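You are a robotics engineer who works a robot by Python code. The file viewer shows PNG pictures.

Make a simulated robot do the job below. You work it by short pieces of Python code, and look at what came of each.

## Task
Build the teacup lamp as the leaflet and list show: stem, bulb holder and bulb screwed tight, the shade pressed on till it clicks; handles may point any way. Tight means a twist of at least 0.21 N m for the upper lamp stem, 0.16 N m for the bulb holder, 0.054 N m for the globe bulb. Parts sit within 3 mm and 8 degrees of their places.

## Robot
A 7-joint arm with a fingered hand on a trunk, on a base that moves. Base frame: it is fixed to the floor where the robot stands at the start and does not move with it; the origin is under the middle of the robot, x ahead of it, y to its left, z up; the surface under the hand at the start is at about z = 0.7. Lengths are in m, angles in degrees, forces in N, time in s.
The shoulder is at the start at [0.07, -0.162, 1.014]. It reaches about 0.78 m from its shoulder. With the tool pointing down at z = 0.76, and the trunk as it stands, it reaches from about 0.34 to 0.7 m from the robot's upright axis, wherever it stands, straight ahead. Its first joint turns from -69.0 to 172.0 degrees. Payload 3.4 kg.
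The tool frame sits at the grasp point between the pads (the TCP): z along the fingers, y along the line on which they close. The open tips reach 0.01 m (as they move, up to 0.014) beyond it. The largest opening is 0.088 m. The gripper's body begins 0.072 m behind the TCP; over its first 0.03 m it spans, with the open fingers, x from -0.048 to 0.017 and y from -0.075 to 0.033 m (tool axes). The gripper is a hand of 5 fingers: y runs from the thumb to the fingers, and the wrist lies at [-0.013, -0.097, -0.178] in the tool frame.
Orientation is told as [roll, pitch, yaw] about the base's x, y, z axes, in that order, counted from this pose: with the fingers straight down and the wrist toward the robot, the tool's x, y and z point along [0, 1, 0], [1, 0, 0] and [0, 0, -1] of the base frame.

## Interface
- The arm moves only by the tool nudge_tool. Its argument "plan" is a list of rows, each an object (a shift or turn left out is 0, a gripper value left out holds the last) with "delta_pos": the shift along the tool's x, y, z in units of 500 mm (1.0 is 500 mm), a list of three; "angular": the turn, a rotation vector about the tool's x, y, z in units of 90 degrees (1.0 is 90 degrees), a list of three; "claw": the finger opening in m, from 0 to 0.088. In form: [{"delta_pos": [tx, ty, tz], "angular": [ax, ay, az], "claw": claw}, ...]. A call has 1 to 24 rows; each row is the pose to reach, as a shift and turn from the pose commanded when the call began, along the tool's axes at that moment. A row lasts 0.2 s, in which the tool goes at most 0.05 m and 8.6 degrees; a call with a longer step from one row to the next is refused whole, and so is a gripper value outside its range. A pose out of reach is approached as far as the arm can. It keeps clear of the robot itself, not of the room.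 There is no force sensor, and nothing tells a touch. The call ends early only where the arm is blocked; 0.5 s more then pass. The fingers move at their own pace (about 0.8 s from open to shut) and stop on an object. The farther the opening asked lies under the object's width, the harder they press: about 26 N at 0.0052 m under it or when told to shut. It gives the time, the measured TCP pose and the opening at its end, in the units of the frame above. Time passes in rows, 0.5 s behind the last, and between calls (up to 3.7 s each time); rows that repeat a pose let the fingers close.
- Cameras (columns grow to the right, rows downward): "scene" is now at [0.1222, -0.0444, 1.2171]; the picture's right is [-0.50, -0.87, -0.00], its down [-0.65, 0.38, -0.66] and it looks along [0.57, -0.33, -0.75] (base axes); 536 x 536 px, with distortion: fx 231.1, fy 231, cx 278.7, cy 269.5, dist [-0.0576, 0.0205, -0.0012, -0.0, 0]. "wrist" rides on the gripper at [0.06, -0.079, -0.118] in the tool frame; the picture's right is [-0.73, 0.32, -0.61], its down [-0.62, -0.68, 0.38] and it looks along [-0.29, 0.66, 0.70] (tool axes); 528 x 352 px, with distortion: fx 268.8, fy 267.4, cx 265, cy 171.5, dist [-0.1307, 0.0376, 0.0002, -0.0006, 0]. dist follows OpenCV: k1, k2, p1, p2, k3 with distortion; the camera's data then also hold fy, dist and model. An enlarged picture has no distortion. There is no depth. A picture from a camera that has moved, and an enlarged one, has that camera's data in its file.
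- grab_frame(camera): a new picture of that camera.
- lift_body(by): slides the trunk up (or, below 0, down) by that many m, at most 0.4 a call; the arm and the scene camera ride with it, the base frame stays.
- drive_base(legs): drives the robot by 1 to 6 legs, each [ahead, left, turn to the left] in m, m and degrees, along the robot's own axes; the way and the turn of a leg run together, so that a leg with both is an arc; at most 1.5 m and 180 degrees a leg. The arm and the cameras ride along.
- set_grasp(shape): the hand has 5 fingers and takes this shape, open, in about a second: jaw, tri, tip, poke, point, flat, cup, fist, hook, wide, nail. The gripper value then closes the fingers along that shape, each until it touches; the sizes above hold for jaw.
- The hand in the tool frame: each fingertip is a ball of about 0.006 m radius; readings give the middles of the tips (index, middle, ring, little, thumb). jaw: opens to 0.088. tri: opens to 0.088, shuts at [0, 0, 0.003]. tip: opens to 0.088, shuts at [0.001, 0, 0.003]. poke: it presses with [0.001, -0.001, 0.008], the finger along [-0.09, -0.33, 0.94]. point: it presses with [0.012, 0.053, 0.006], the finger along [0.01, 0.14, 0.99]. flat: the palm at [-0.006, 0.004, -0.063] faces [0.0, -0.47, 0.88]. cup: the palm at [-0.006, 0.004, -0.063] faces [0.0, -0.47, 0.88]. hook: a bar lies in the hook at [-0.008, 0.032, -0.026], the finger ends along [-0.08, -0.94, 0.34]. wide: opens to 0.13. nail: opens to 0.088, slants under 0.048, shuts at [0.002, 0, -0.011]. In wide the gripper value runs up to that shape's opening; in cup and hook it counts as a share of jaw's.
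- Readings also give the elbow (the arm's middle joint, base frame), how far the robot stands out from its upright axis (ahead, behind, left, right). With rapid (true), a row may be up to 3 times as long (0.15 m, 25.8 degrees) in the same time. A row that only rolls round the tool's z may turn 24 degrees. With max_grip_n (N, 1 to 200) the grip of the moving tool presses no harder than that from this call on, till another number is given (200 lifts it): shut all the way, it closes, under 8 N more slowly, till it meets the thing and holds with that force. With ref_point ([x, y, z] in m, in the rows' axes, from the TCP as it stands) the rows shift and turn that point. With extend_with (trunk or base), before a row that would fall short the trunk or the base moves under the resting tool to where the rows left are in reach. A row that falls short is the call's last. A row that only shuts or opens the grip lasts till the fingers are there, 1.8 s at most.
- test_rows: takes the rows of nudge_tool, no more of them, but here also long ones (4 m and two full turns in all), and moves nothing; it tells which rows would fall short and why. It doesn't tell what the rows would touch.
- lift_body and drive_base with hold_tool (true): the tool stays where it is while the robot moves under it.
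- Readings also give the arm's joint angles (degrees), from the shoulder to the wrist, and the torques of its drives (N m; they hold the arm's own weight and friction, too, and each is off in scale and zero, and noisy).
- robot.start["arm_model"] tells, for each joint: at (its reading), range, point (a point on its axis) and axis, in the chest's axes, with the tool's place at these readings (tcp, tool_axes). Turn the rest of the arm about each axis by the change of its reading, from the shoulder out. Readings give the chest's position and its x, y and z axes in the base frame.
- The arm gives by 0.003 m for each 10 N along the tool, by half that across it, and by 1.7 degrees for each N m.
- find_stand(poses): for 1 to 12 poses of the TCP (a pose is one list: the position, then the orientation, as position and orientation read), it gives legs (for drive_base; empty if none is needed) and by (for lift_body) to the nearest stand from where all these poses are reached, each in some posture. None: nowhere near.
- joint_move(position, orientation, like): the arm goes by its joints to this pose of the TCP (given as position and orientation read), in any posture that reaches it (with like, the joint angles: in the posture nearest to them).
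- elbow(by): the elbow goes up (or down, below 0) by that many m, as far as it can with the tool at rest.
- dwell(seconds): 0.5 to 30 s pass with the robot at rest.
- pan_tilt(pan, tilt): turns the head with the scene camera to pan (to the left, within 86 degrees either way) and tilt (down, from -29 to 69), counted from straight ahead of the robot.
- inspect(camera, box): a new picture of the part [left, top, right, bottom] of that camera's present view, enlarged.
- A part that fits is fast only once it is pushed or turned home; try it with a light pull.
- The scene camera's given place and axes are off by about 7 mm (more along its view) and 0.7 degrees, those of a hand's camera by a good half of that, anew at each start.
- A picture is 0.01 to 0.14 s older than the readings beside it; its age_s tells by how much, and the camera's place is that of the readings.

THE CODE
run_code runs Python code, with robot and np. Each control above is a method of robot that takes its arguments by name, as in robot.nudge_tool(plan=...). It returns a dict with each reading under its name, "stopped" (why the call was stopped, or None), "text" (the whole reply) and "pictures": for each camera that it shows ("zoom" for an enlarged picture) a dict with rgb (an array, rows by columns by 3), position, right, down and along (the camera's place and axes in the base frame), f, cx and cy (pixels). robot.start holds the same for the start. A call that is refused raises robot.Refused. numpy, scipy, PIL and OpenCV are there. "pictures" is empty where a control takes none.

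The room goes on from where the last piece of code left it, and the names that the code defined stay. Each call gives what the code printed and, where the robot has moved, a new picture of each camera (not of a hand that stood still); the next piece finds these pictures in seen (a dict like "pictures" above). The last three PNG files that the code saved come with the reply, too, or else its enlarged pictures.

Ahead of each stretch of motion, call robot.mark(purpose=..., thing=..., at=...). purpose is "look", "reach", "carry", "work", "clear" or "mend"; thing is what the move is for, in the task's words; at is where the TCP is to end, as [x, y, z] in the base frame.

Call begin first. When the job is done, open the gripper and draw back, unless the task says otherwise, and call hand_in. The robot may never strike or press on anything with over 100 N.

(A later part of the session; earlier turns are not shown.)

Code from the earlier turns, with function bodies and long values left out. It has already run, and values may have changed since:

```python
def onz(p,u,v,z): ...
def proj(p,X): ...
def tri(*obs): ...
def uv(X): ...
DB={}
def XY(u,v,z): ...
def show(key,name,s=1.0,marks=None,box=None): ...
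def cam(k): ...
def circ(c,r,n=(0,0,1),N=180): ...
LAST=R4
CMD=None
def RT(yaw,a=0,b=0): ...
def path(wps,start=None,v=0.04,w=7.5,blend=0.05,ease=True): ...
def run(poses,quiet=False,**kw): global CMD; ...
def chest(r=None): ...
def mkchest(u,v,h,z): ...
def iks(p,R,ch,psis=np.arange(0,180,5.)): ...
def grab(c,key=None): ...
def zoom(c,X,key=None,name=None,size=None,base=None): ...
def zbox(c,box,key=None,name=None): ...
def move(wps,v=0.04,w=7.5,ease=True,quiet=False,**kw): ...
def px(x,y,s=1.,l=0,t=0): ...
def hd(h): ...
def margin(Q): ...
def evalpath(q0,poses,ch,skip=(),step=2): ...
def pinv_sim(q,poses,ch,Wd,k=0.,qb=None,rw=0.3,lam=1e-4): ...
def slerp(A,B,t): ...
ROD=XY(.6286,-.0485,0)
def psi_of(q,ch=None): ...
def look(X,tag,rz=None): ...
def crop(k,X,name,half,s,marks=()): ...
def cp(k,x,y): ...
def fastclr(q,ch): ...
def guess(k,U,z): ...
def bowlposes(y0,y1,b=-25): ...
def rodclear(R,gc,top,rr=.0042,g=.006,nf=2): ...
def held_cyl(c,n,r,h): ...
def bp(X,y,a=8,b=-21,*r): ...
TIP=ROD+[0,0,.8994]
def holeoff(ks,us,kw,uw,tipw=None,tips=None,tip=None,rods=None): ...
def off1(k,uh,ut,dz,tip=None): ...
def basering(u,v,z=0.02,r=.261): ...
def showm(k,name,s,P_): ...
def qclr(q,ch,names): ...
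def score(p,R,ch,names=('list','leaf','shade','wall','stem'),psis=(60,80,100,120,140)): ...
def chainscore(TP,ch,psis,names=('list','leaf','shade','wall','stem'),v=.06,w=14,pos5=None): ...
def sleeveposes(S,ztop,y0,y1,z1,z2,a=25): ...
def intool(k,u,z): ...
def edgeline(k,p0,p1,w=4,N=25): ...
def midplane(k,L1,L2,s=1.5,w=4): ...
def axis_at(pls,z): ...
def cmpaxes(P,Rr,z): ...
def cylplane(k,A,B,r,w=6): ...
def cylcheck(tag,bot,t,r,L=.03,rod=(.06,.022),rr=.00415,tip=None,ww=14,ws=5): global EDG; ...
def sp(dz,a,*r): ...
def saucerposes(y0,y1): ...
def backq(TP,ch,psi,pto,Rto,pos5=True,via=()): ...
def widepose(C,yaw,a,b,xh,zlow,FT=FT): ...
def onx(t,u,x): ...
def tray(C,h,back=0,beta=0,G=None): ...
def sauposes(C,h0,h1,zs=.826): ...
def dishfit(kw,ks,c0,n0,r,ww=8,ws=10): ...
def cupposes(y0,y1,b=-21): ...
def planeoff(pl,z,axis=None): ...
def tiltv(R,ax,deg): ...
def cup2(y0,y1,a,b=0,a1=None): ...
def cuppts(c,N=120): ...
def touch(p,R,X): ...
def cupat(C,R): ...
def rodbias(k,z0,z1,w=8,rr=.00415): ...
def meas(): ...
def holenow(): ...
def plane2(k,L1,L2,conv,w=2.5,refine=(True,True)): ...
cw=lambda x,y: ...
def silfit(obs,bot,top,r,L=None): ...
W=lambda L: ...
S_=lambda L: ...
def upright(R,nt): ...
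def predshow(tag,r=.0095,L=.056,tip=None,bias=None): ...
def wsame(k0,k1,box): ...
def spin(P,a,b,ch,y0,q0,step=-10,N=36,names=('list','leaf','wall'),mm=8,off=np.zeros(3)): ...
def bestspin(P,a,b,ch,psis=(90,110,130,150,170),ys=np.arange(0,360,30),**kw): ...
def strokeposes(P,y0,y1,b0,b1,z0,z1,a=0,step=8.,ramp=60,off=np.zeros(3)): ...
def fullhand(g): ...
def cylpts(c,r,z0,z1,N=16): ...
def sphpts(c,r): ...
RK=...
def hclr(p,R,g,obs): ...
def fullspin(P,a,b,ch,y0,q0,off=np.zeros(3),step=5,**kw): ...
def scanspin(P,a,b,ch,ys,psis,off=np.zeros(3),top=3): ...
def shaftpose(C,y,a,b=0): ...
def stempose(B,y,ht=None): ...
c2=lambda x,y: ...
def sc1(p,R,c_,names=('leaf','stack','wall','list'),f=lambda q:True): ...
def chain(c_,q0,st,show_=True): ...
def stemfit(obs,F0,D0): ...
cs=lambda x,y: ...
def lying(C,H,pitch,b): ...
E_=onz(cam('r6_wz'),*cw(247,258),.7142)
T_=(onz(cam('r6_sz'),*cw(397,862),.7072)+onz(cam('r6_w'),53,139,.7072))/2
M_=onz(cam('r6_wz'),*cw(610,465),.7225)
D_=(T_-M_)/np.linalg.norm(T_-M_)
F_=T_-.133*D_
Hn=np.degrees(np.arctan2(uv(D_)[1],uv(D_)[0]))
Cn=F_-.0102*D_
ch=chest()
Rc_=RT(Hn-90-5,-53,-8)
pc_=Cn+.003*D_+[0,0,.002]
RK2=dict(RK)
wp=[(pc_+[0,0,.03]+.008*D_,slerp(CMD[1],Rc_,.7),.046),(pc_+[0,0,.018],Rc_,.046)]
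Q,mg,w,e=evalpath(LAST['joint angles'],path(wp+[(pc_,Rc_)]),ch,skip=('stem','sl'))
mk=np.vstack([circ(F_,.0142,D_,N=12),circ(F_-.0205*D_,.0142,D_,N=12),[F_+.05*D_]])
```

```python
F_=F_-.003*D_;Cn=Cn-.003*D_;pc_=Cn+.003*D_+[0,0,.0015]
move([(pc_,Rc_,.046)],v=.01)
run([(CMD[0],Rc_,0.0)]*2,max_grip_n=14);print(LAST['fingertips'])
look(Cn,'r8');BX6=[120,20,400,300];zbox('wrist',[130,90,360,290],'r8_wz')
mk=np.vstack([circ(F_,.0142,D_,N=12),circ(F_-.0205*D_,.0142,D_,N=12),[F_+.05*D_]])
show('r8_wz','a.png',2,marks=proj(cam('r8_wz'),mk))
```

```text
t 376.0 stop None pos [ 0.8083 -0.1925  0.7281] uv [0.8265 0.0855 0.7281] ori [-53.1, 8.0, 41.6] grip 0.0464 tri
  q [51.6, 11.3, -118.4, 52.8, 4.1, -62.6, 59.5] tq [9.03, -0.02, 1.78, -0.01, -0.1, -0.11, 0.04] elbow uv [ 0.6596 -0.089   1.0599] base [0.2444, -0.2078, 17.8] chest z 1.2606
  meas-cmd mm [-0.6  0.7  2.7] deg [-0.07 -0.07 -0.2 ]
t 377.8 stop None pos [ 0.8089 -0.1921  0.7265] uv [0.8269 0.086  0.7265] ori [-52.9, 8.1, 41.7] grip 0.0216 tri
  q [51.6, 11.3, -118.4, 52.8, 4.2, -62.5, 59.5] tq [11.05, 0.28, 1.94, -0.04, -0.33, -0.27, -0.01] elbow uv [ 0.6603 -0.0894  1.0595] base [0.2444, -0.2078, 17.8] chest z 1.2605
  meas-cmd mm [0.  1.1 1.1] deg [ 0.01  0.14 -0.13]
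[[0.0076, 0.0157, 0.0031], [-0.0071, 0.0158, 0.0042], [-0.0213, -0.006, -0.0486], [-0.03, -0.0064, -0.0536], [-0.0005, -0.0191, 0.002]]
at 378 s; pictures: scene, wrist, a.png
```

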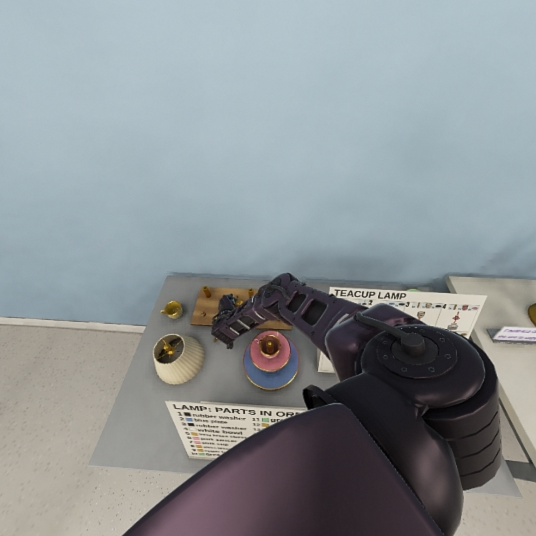

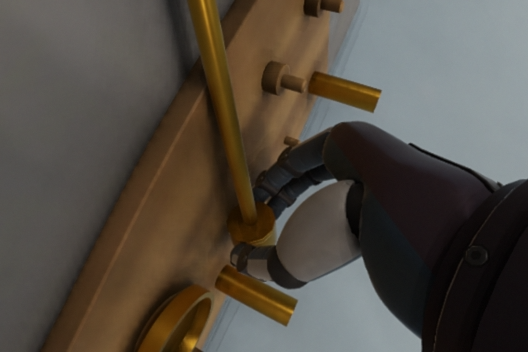

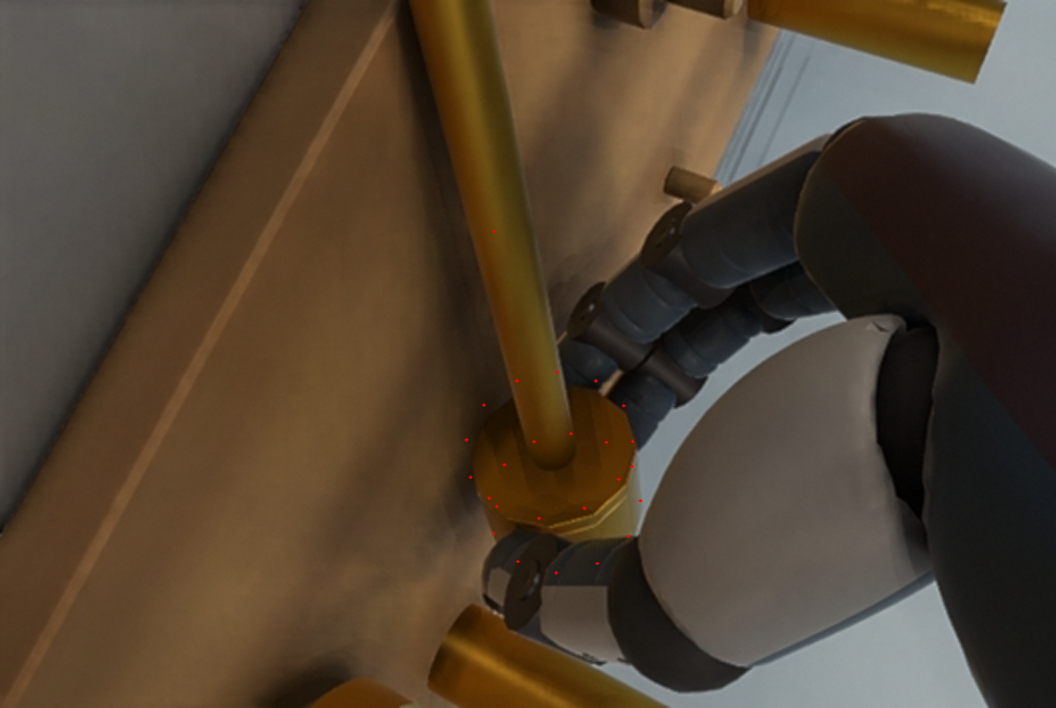

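```python
robot.mark(purpose='carry',thing='upper lamp stem',at=[float(x) for x in ROD+[0,0,.91]])
move([(CMD[0]+[0,0,.02],RT(Hn-95,-43,-8))],v=.008,w=4);print(LAST['fingertips'])
look(Cn+.05*D_,'r9');zbox('wrist',[130,90,360,290],'r9_wz')
show('r9_wz','a.png',2);show('r9_sz','b.png',2)
```

```text
t 379.3 stop None pos [ 0.8097 -0.1907  0.746 ] uv [0.8272 0.0876 0.746 ] ori [-42.8, 8.0, 41.6] grip 0.0211 tri
  q [56.2, 18.7, -114.6, 64.9, 9.1, -59.7, 58.3] tq [11.86, 0.99, 2.8, 0.42, -0.42, -0.32, -0.05] elbow uv [ 0.6938 -0.1132  1.0844] base [0.2444, -0.2078, 17.8] chest z 1.2588
  meas-cmd mm [0.8 2.5 0.6] deg [ 0.15  0.13 -0.24]
[[0.0076, 0.0157, 0.0031], [-0.0083, 0.0147, 0.002], [-0.0205, -0.0037, -0.0552], [-0.0304, -0.0048, -0.0586], [0.0006, -0.0181, 0.0016]]
at 379 s; pictures: scene, wrist, a.png, b.png
```

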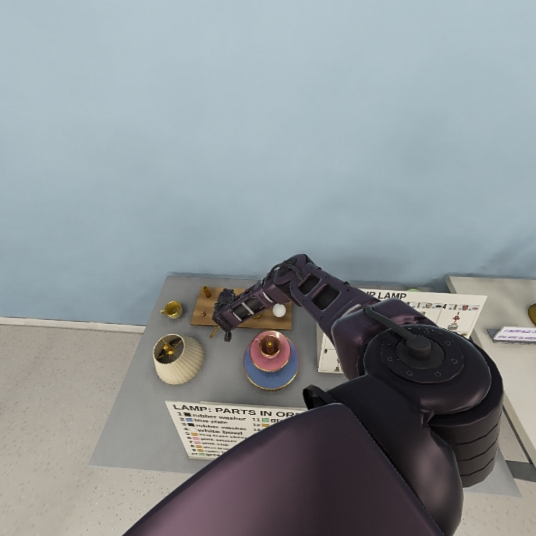

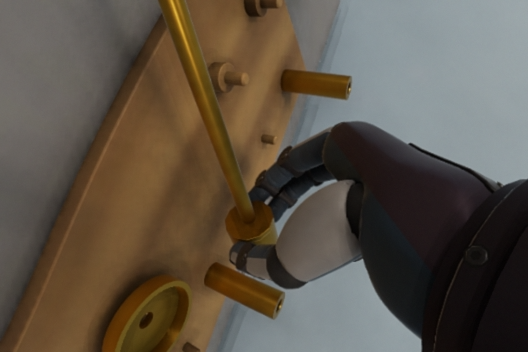

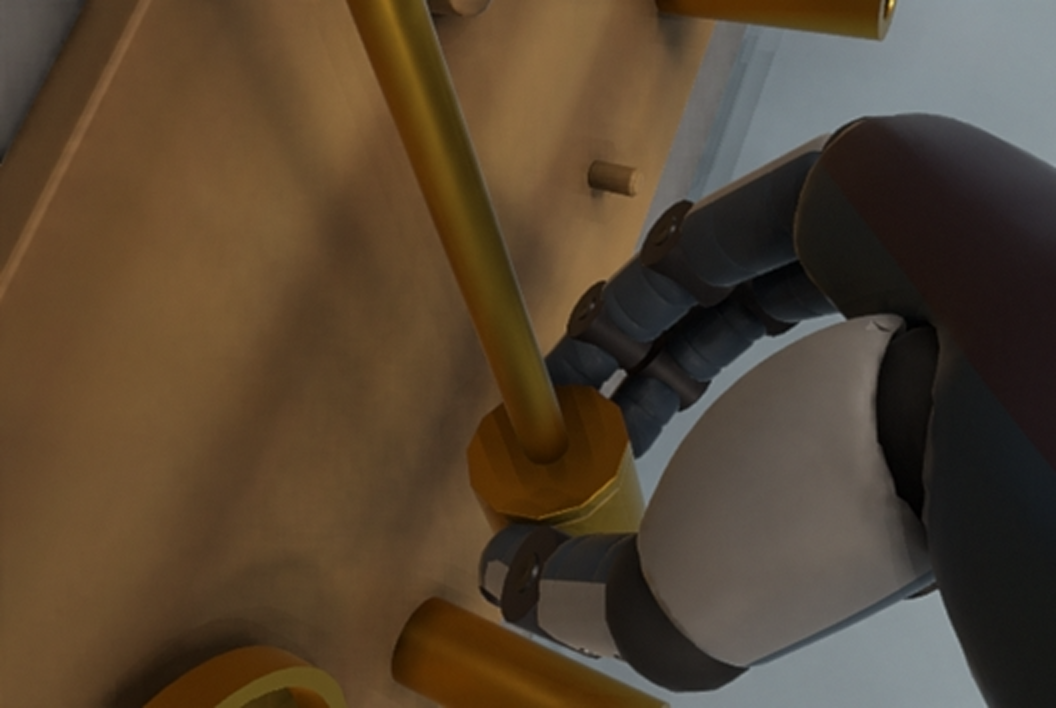

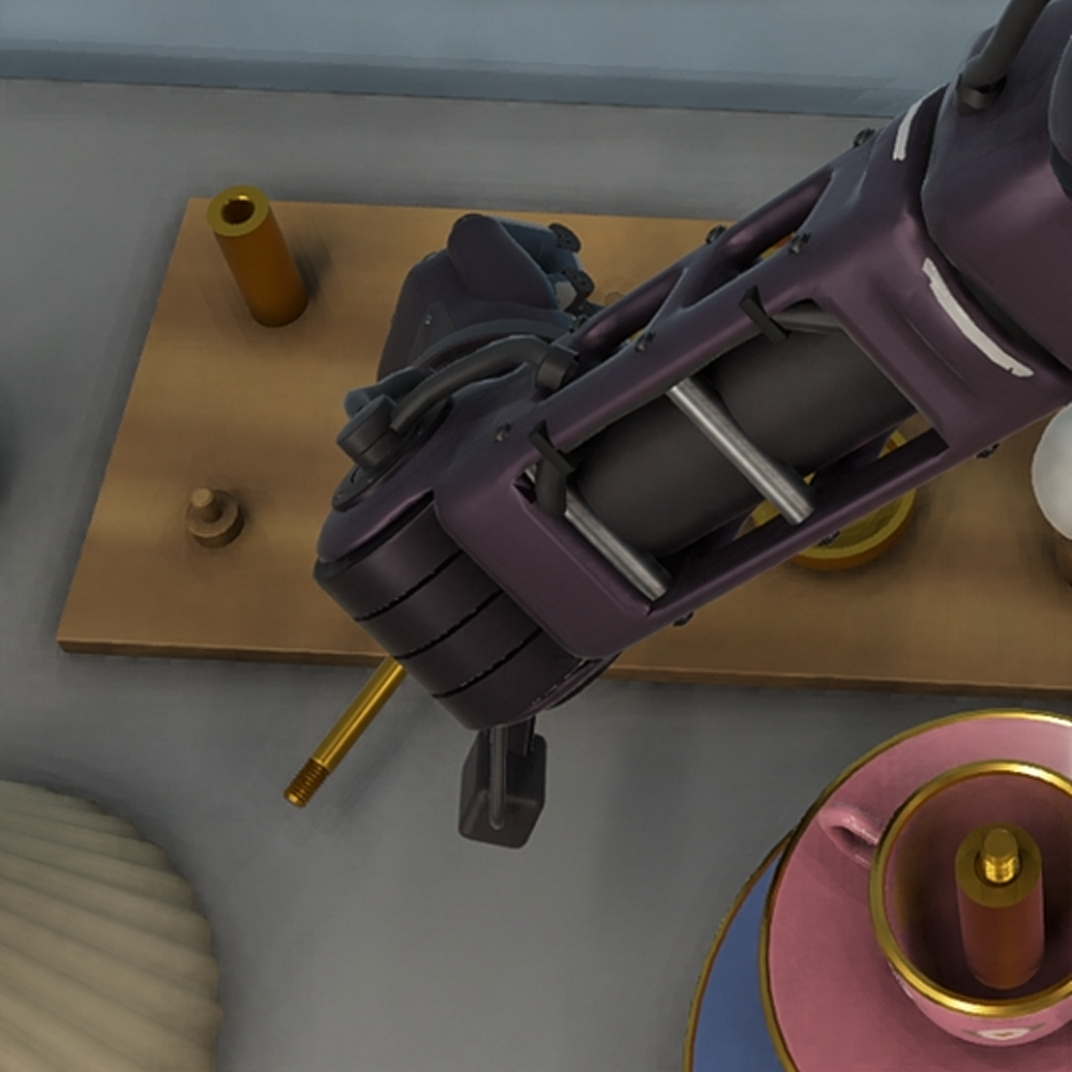

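```python
grab('wrist','r9b_w');zbox('wrist',[130,90,360,290],'r9b_wz');show('r9b_wz','a.png',2)
F_,D_=stemfit([('r9_sz',cw(316,769),.133),('r9_sz',cw(393,665),None),('r9_wz',cw(549,452),0),('r9_wz',cw(392,5),None),('r9_w',(175,2),None)],F_+[0,0,.02],D_)
pm,Rm=meas();FT=Rm.T@(F_-pm);DT=Rm.T@D_;print(FT.round(4),DT.round(3),'a',np.degrees(np.arctan2(DT[0],-DT[2])),'b',np.degrees(np.arcsin(DT[1])))
print(robot.grab_frame(camera='wrist').keys())
```

```text
face [0.8163 0.0889 0.7454] heading 150.2 pitch -4.8 rms 0.34
[ 0.0083 -0.0041 -0.0061] [ 0.786  0.024 -0.618] a 51.8171891359941 b 1.3780481539125227
dict_keys(['stopped', 'text', 'taken', 'pictures'])
at 379 s; pictures: a.png
```

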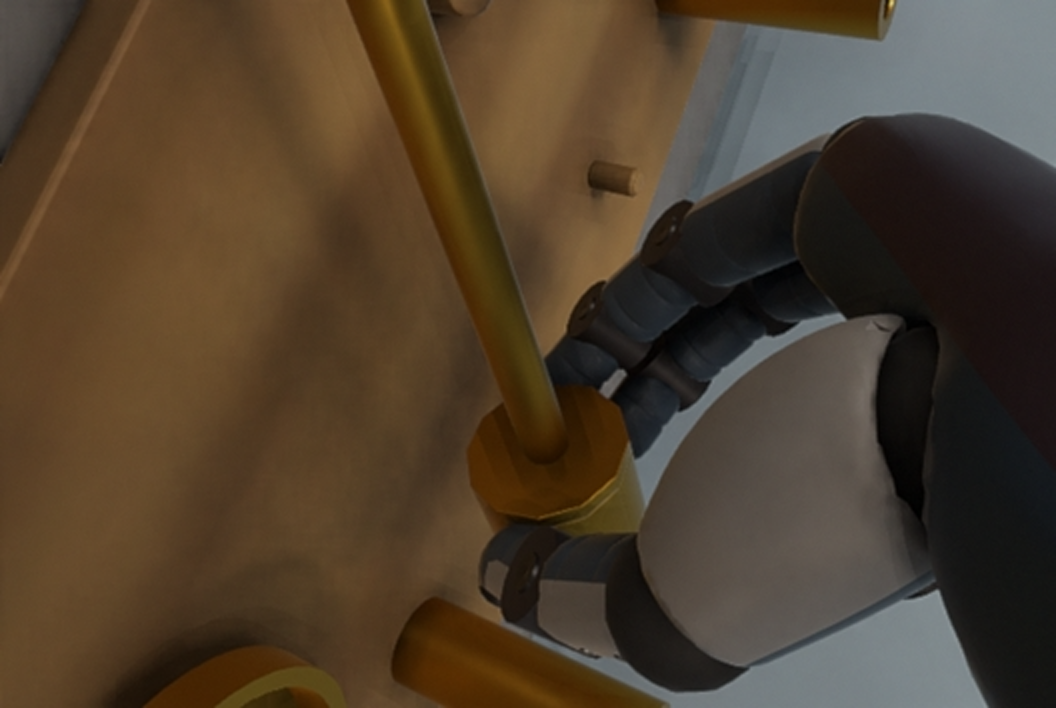

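```python
HELD=np.vstack([FT+DT*s for s in np.linspace(0,.146,15)]+[circ(FT-s*DT,.0142,DT,N=12) for s in (0,.02)])
ch=chest();q_now=np.array(LAST['joint angles'])
for y2,y3 in ((80,100),(90,108)):
    wp=[(XY(.815,.085,.80),RT(66,-15,-6)),(XY(.78,.07,.865),RT(y2,25,-3)),(XY(.745,.05,.905),RT((y2+y3)/2+3,45,0)),(XY(.69,0,.93),RT(y3,45,0)),(ROD+[0,0,.925],RT(y3+2,45,0))]
    Q,mg,w,e=evalpath(q_now,path(wp),ch,skip=('stem','sl','lamp','stack'));print(mg,w,Q[-1].round(),psi_of(Q[-1]),np.abs(Q[:,5]).min().round(),np.abs(np.diff(Q,axis=0)).max().round())
    qe=Q[-1]
    for zc in (1.26,1.30,1.34):
        q=qe;c_=mkchest(.2997,-.1148,37.1,zc)
        for z in np.linspace(1.26,zc,6): q=pinv_sim(q,[wp[-1]],mkchest(.2997,-.1148,37.1,z),None)[0]
        ys=np.arange(y3,-15,-5);Qs=pinv_sim(q,[(ROD+[0,0,.905],RT(y,45,0)) for y in ys],c_,None)
        print('  ',zc,psi_of(q,c_),[(int(y),int(margin([x])),int(x[5]),round(qclr(x,c_,('leaf','list')),3)) for y,x in list(zip(ys,Qs))[::3]])
```

```text
18 (0.038, 'pcup', 'tips') [ 59.  65. -96. 103. 134. -54. -44.] 105.0 15.0 29.0
   1.26 105.0 [(100, 28, -51, np.float64(0.046)), (85, 25, -37, np.float64(0.025)), (70, 21, -21, np.float64(0.025)), (55, 10, -4, np.float64(0.05)), (40, 14, 11, np.float64(0.074)), (25, 10, 30, np.float64(0.092)), (10, 5, 49, np.float64(0.066)), (-5, 3, 67, np.float64(0.044))]
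   1.3 107.5 [(100, 26, -50, np.float64(0.05)), (85, 22, -36, np.float64(0.025)), (70, 15, -21, np.float64(0.025)), (55, 2, -6, np.float64(0.05)), (40, 0, 6, np.float64(0.074)), (25, 7, 20, np.float64(0.092)), (10, 13, 33, np.float64(0.066)), (-5, 12, 46, np.float64(0.044))]
   1.34 110.0 [(100, 24, -51, np.float64(0.052)), (85, 19, -38, np.float64(0.025)), (70, 10, -23, np.float64(0.025)), (55, 0, -10, np.float64(0.05)), (40, -5, 2, np.float64(0.074)), (25, 0, 13, np.float64(0.092)), (10, 6, 23, np.float64(0.066)), (-5, 15, 31, np.float64(0.044))]
10 (0.038, 'pcup', 'tips') [ 63.  61. -98. 100. 134. -60. -47.] 105.0 19.0 33.0
   1.26 105.0 [(108, 23, -57, np.float64(0.06)), (93, 25, -44, np.float64(0.038)), (78, 22, -29, np.float64(0.021)), (63, 15, -13, np.float64(0.034)), (48, 6, 2, np.float64(0.063)), (33, 13, 19, np.float64(0.083)), (18, 8, 38, np.float64(0.082)), (3, 4, 57, np.float64(0.054)), (-12, 2, 73, np.float64(0.039))]
   1.3 107.5 [(108, 23, -57, np.float64(0.063)), (93, 23, -44, np.float64(0.038)), (78, 18, -29, np.float64(0.021)), (63, 8, -14, np.float64(0.034)), (48, -2, 0, np.float64(0.063)), (33, 2, 12, np.float64(0.083)), (18, 8, 26, np.float64(0.082)), (3, 13, 39, np.float64(0.054)), (-12, 11, 50, np.float64(0.039))]
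   1.34 107.5 [(108, 23, -57, np.float64(0.066)), (93, 21, -44, np.float64(0.038)), (78, 14, -31, np.float64(0.021)), (63, 4, -17, np.float64(0.034)), (48, -6, -4, np.float64(0.063)), (33, -4, 7, np.float64(0.083)), (18, 1, 18, np.float64(0.082)), (3, 9, 27, np.float64(0.054)), (-12, 19, 33, np.float64(0.039))]
at 379 s; pictures: none, as the robot has not moved
```

```python
wp=[(XY(.815,.085,.795),RT(66,-15,-6)),(XY(.795,.075,.845),RT(82,25,-3)),(XY(.77,.06,.885),RT(92,45,0))]
Q,mg,w,e=evalpath(q_now,path(wp,v=.02,w=5),ch,skip=('stem','sl','lamp','stack'));print(mg,w,Q[-1].round(),psi_of(Q[-1]),np.abs(Q[:,5]).min().round(),np.abs(np.diff(Q,axis=0)).max().round())
move(wp,v=.02,w=5);print(LAST['fingertips'])
look(CMD[0]+[0,0,.06],'r10');zbox('wrist',[130,90,360,290],'r10_wz')
show('r10_wz','a.png',2);show('r10_sz','b.png',2)
```

```text
9 (0.025, 'wall', 'fore') [ 60.  36. -88.  46. 143. -72. -53.] 97.5 13.0 25.0
t 383.9 stop None pos [ 0.7469 -0.1961  0.8843] uv [0.7697 0.0618 0.8843] ori [45.2, 0.0, 72.8] grip 0.0205 tri
  q [59.4, 35.3, -86.2, 45.6, 141.2, -72.6, -52.5] tq [12.74, 2.93, 3.21, 0.51, 0.84, -0.46, 0.04] elbow uv [ 0.7323 -0.1846  1.1268] base [0.2444, -0.2078, 17.8] chest z 1.2622
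  meas-cmd mm [ 0.3  1.8 -0.7] deg [0.06 0.19 0.1 ]
[[0.0076, 0.0157, 0.0031], [-0.0083, 0.0147, 0.002], [-0.0204, -0.0038, -0.0553], [-0.0304, -0.0048, -0.0586], [-0.0009, -0.0184, 0.0018]]
at 384 s; pictures: scene, wrist, a.png, b.png
```

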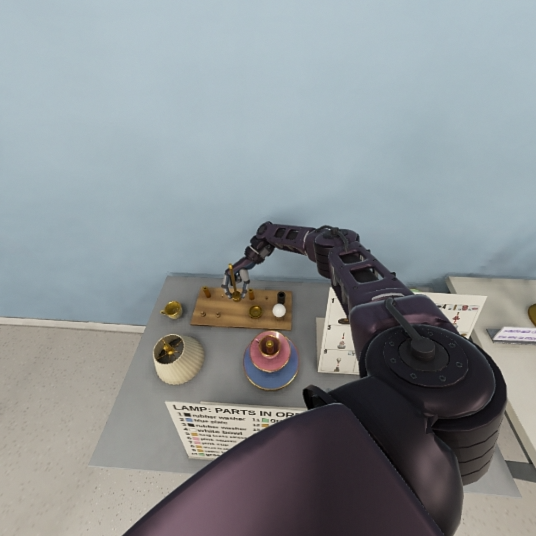

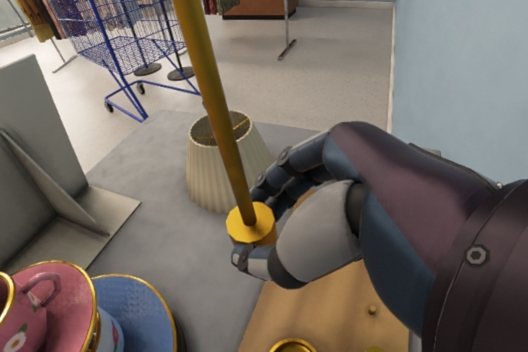

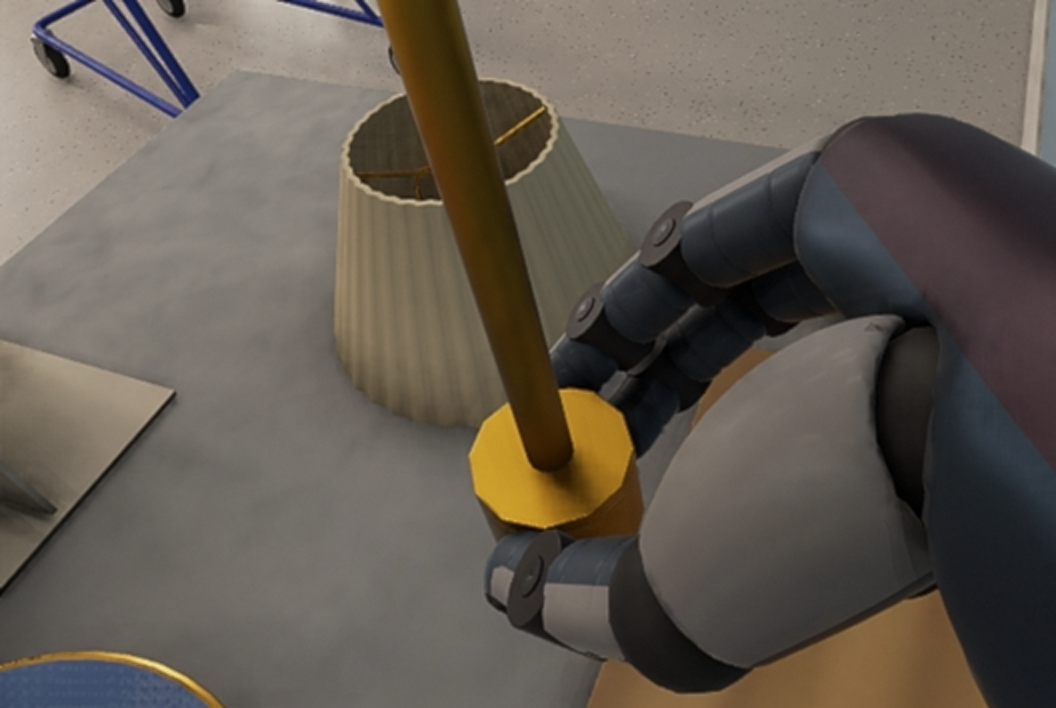

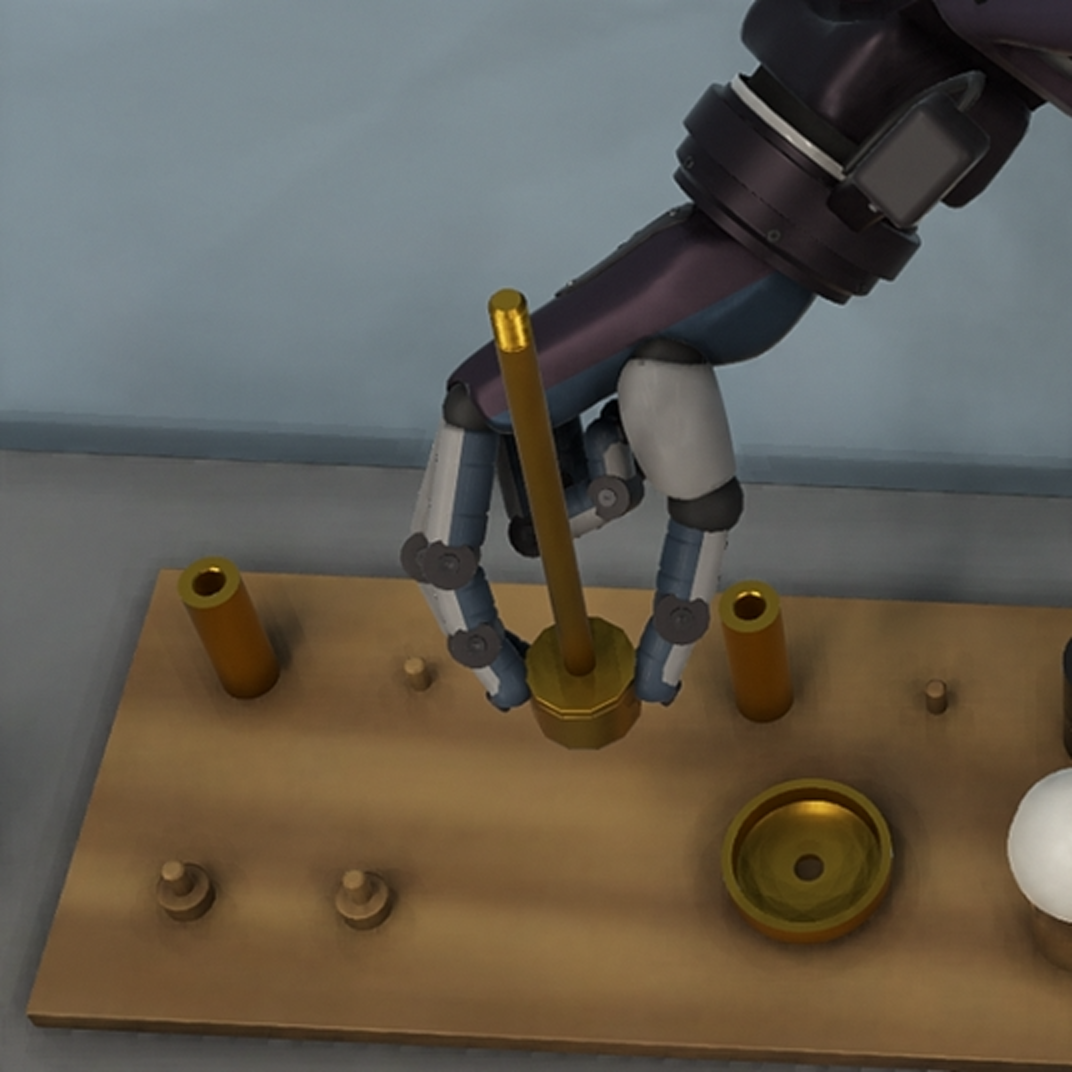

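```python
F_,D_=stemfit([('r10_sz',cw(508,301),.1455),('r10_sz',cw(580,663),0),('r10_wz',cw(553,459),0),('r10_wz',cw(419,5),None),('r10_w',(187,2),None)],CMD[0]+[0,0,.01],np.array([.01,0,.999]))
pm,Rm=meas();FT=Rm.T@(F_-pm);NT=Rm.T@D_;HT=FT-.0205*NT;print(FT.round(4),NT.round(3),'a',np.degrees(np.arctan2(NT[0],-NT[2])),'b',np.degrees(np.arcsin(NT[1])),HT.round(4))
HELD=np.vstack([FT+NT*s for s in np.linspace(0,.146,15)]+[circ(FT-s*NT,.0142,NT,N=12) for s in (0,.02)])
def stempose(B,y,a=47,b=0):
    R=upright(RT(y,a,b),NT);return B-R@HT,R
wp=[stempose(XY(.70,0,.92),100),stempose(ROD+[0,0,.918],105),stempose(ROD+[0,0,.907],105)]
Q,mg,w,e=evalpath(LAST['joint angles'],path(wp,v=.025,w=5),chest(),skip=('stem','sl','lamp','stack'));print(mg,w,Q[-1].round(),psi_of(Q[-1]))
if mg>6 and w[0]>.012:
    move(wp,v=.025,w=5);print(LAST['fingertips'])
    look(TIP+[0,0,.03],'r11');zoom('wrist',TIP+[0,0,.02],'r11_wz',base=DB['r11_w'],size=200)
    show('r11_wz','a.png',2);crop('r11_sz',TIP+[0,0,.03],'b.png',166,3)
```

```text
face [0.7677 0.0593 0.8911] heading -116.3 pitch 87.6 rms 0.63
[ 0.0063 -0.0024 -0.0033] [ 0.723 -0.037 -0.69 ] a 46.34107682784004 b -2.1131200018382037 [-0.0085 -0.0016  0.0109]
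9 (0.029, 'wall', 'fore') [ 58.  62. -93. 100. 132. -58. -42.] 102.5
t 386.3 stop None pos [ 0.5787 -0.2518  0.9217] uv [ 0.6294 -0.0464  0.9217] ori [46.5, 1.9, 85.7] grip 0.0205 tri
  q [58.6, 62.1, -94.1, 100.4, 132.3, -57.7, -41.7] tq [7.52, 4.62, 3.97, 1.73, 0.71, -0.15, 0.03] elbow uv [ 0.7268 -0.3179  1.1701] base [0.2444, -0.2078, 17.8] chest z 1.2619
  meas-cmd mm [-0.7 -0.3  1.1] deg [0.22 0.14 0.01]
[[0.0076, 0.0157, 0.0031], [-0.0083, 0.0147, 0.002], [-0.0204, -0.0038, -0.0553], [-0.0304, -0.0048, -0.0586], [0.0004, -0.0174, 0.0016]]
r11_sz crop (3, 108, 101)
at 386 s; pictures: scene, wrist, a.png, b.png
```

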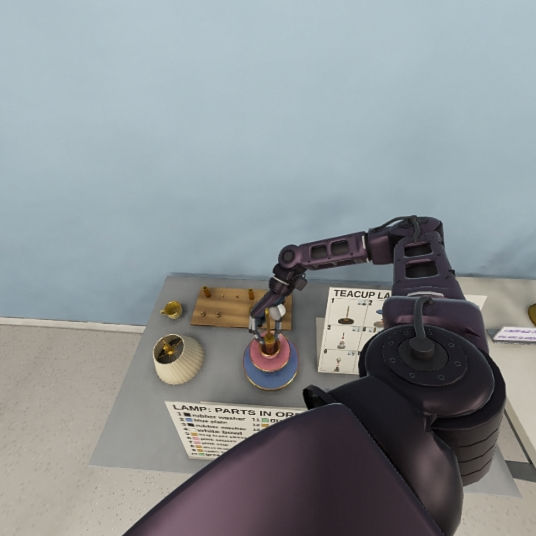

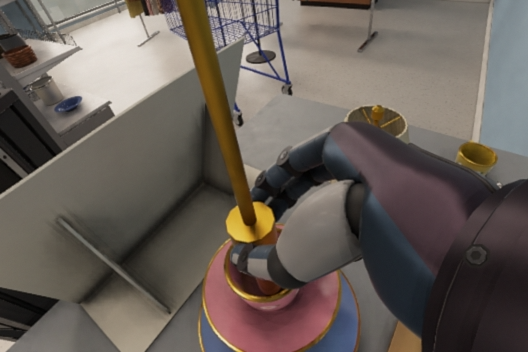

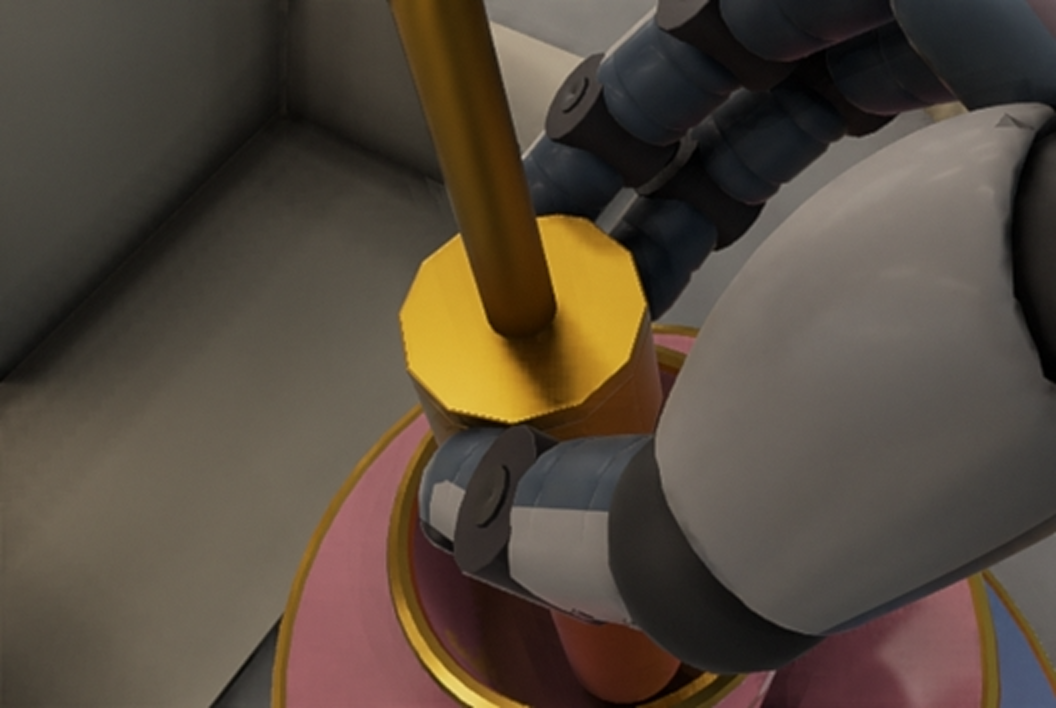

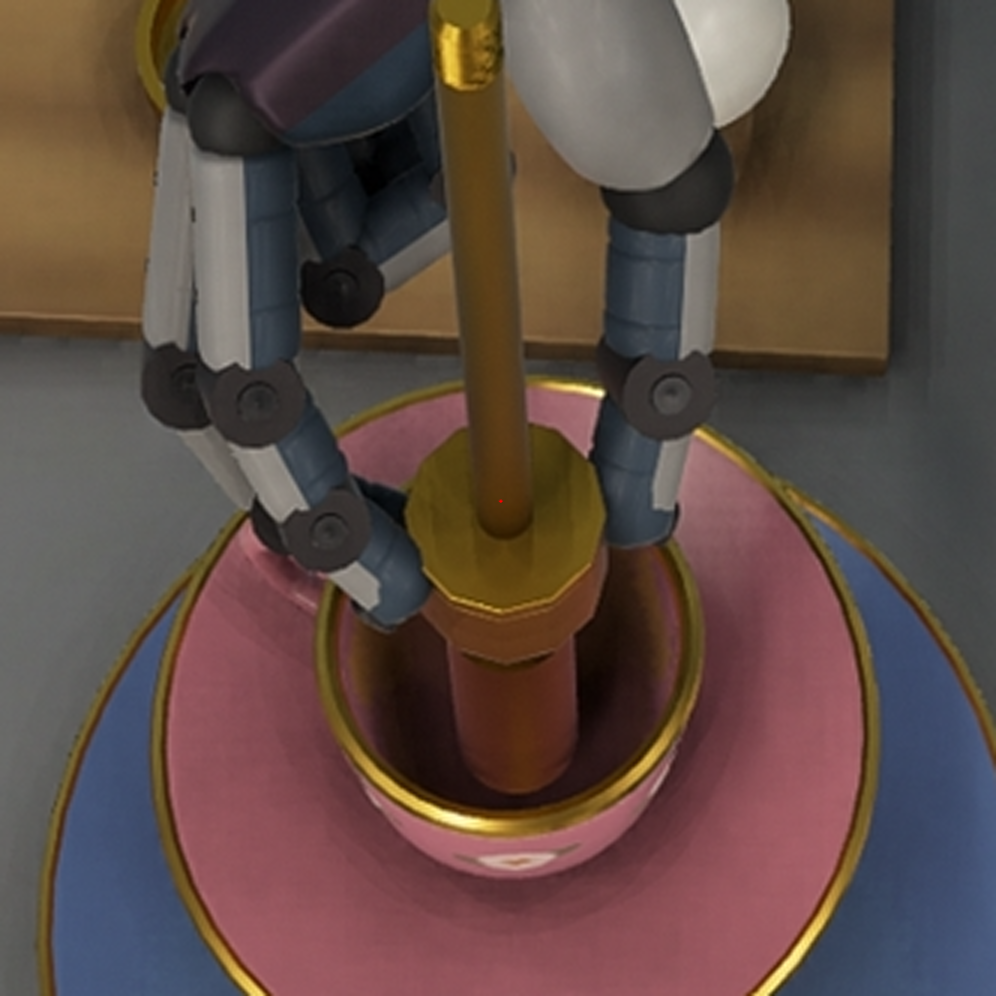

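```python
zoom('wrist',ROD+[0,0,.872],'r11_wr',base=DB['r11_w'],size=150)
mk=np.vstack([circ(ROD+[0,0,.8735],.0274,N=36),circ(ROD+[0,0,.8368],.056,N=48),circ(ROD+[0,0,.832],.0095,N=16)])
show('r11_wr','a.png',2,marks=proj(cam('r11_wr'),mk));crop('r1_sp',TIP,'b.png',100,5,marks=proj(cam('r1_sp'),mk));crop('r11_sz',TIP,'c.png',100,5,marks=proj(cam('r11_sz'),mk))
```

```text
r1_sp crop (5, 165, 70)
r11_sz crop (5, 176, 193)
at 386 s; pictures: a.png, b.png, c.png
```

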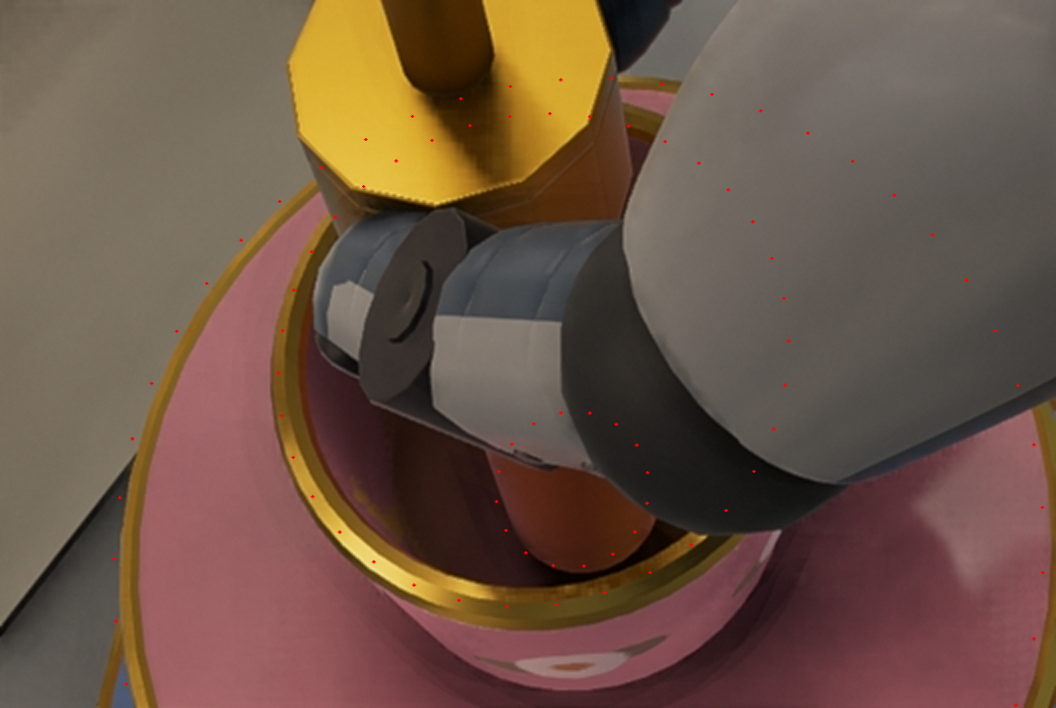

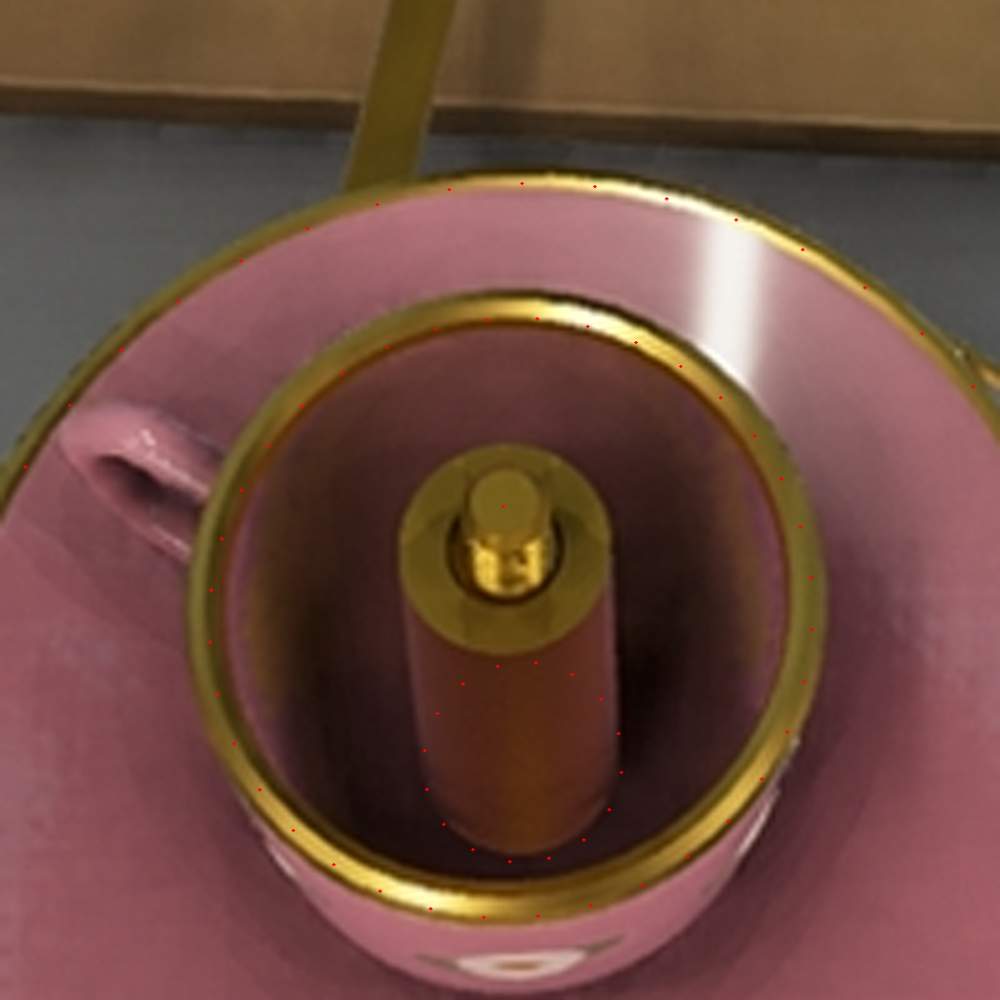

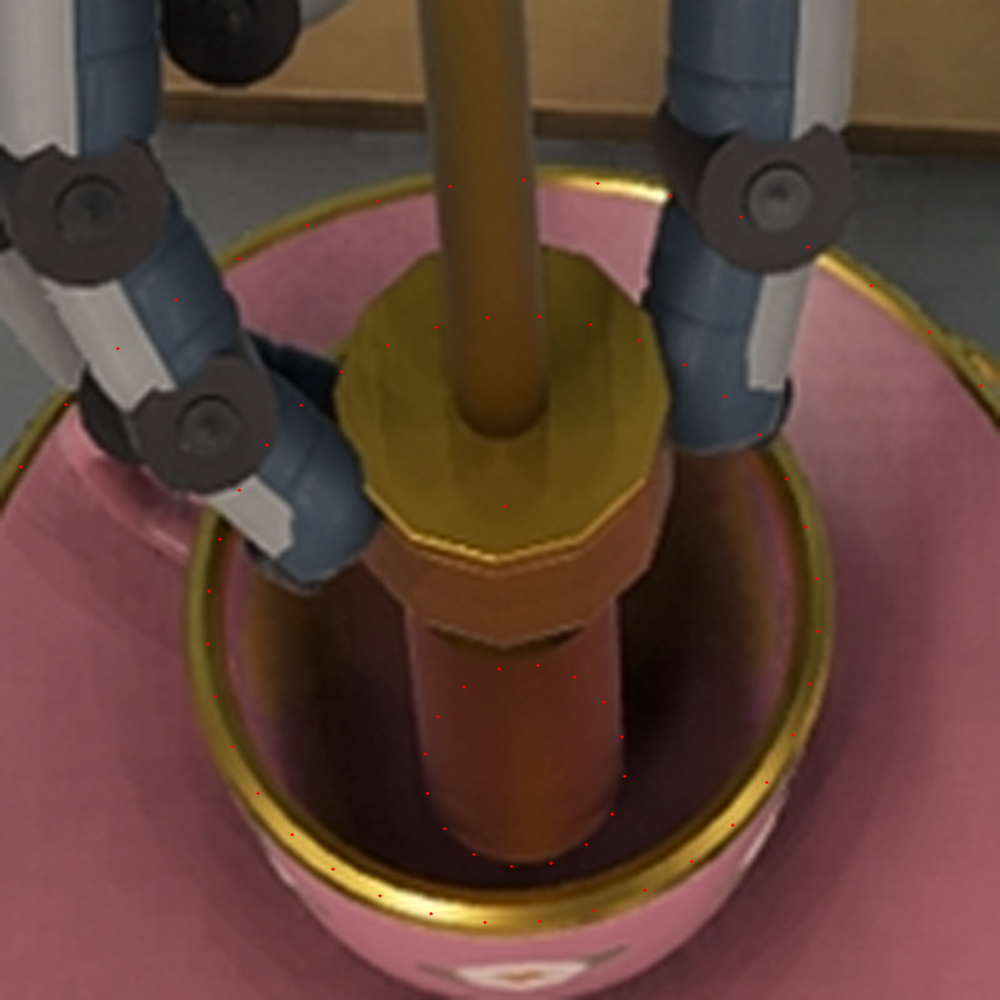

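```python
cs=lambda x,y:cp('r11_sz',x-3,y+3);cwb=lambda x,y:cw(x-4.5,y)
top_px=px(466,10,3,108,101);top_px=(top_px[0]-.6,top_px[1]+.6)
F_,D_=stemfit([('r11_sz',top_px,.1455),('r11_sz',cs(503.5,400),0),('r11_wz',cwb(523,315),0),('r11_wz',cwb(438,5),None),('r11_w',(186.2,2),None)],CMD[0]+[0,0,.01],np.array([.01,0,.999]))
B_=F_-.0205*D_;print('bottom - tip',(uv(B_-TIP)*1000).round(2),'tilt',np.degrees(uv(D_)[:2]).round(1))
X,e=tri((cam('r11_sz'),*cs(503.5,400)),(cam('r11_wz'),*cwb(523,315)));print(uv(X-ROD),e)
crop('r11_sz',TIP,'c.png',100,5,marks=proj(cam('r11_sz'),np.vstack([circ(B_,.0142,D_,N=24),circ(F_,.0142,D_,N=24)]))+[.6,-.6])
```

```text
face [ 0.6277 -0.0492  0.9262] heading 3.1 pitch 89.7 rms 0.36
bottom - tip [-1.01 -0.68  6.28] tilt [0.3 0. ]
[-0.0009 -0.0005  0.9255] [0.0, 0.0]
r11_sz crop (5, 176, 193)
at 386 s; pictures: c.png
```

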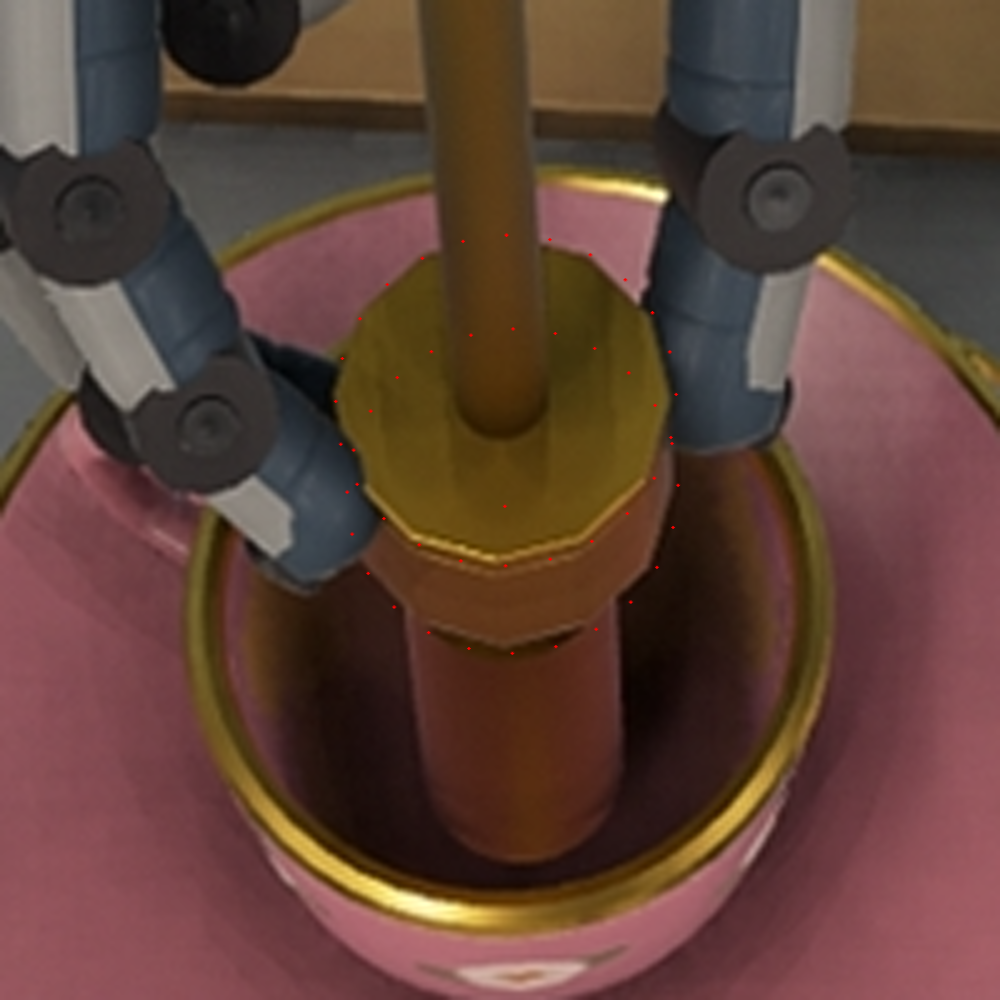

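```python
move([(CMD[0]+XY(.001,.0006,-.004),CMD[1])],v=.004)
def cplook(tag):
    look(TIP+[0,0,.03],tag);zbox('wrist',[150,140,350,320],tag+'_wz')
    mk=np.vstack([circ(ROD+[0,0,.8368],.056,N=48),circ(ROD+[0,0,.8315],.0095,N=16)])
    show(tag+'_wz','a.png',2,marks=proj(cam(tag+'_wz'),mk));crop(tag+'_sz',TIP,'b.png',100,5,marks=proj(cam(tag+'_sz'),mk));print(LAST['fingertips'])
cplook('r12')
```

```text
t 387.4 stop None pos [ 0.5792 -0.2516  0.918 ] uv [ 0.6298 -0.046   0.918 ] ori [46.3, 2.0, 85.7] grip 0.0205 tri
  q [58.1, 61.5, -94.1, 99.5, 132.3, -57.6, -42.2] tq [7.58, 3.75, 3.96, 1.42, 0.81, -0.25, -0.04] elbow uv [ 0.7279 -0.3179  1.1681] base [0.2444, -0.2078, 17.8] chest z 1.2603
  meas-cmd mm [-1.3 -0.3  1.4] deg [ 0.11 -0.05  0.01]
r12_sz crop (5, 176, 193)
[[0.0076, 0.0157, 0.0031], [-0.0083, 0.0147, 0.002], [-0.0204, -0.0038, -0.0553], [-0.0304, -0.0048, -0.0586], [0.0004, -0.0174, 0.0016]]
at 387 s; pictures: scene, wrist, a.png, b.png
```

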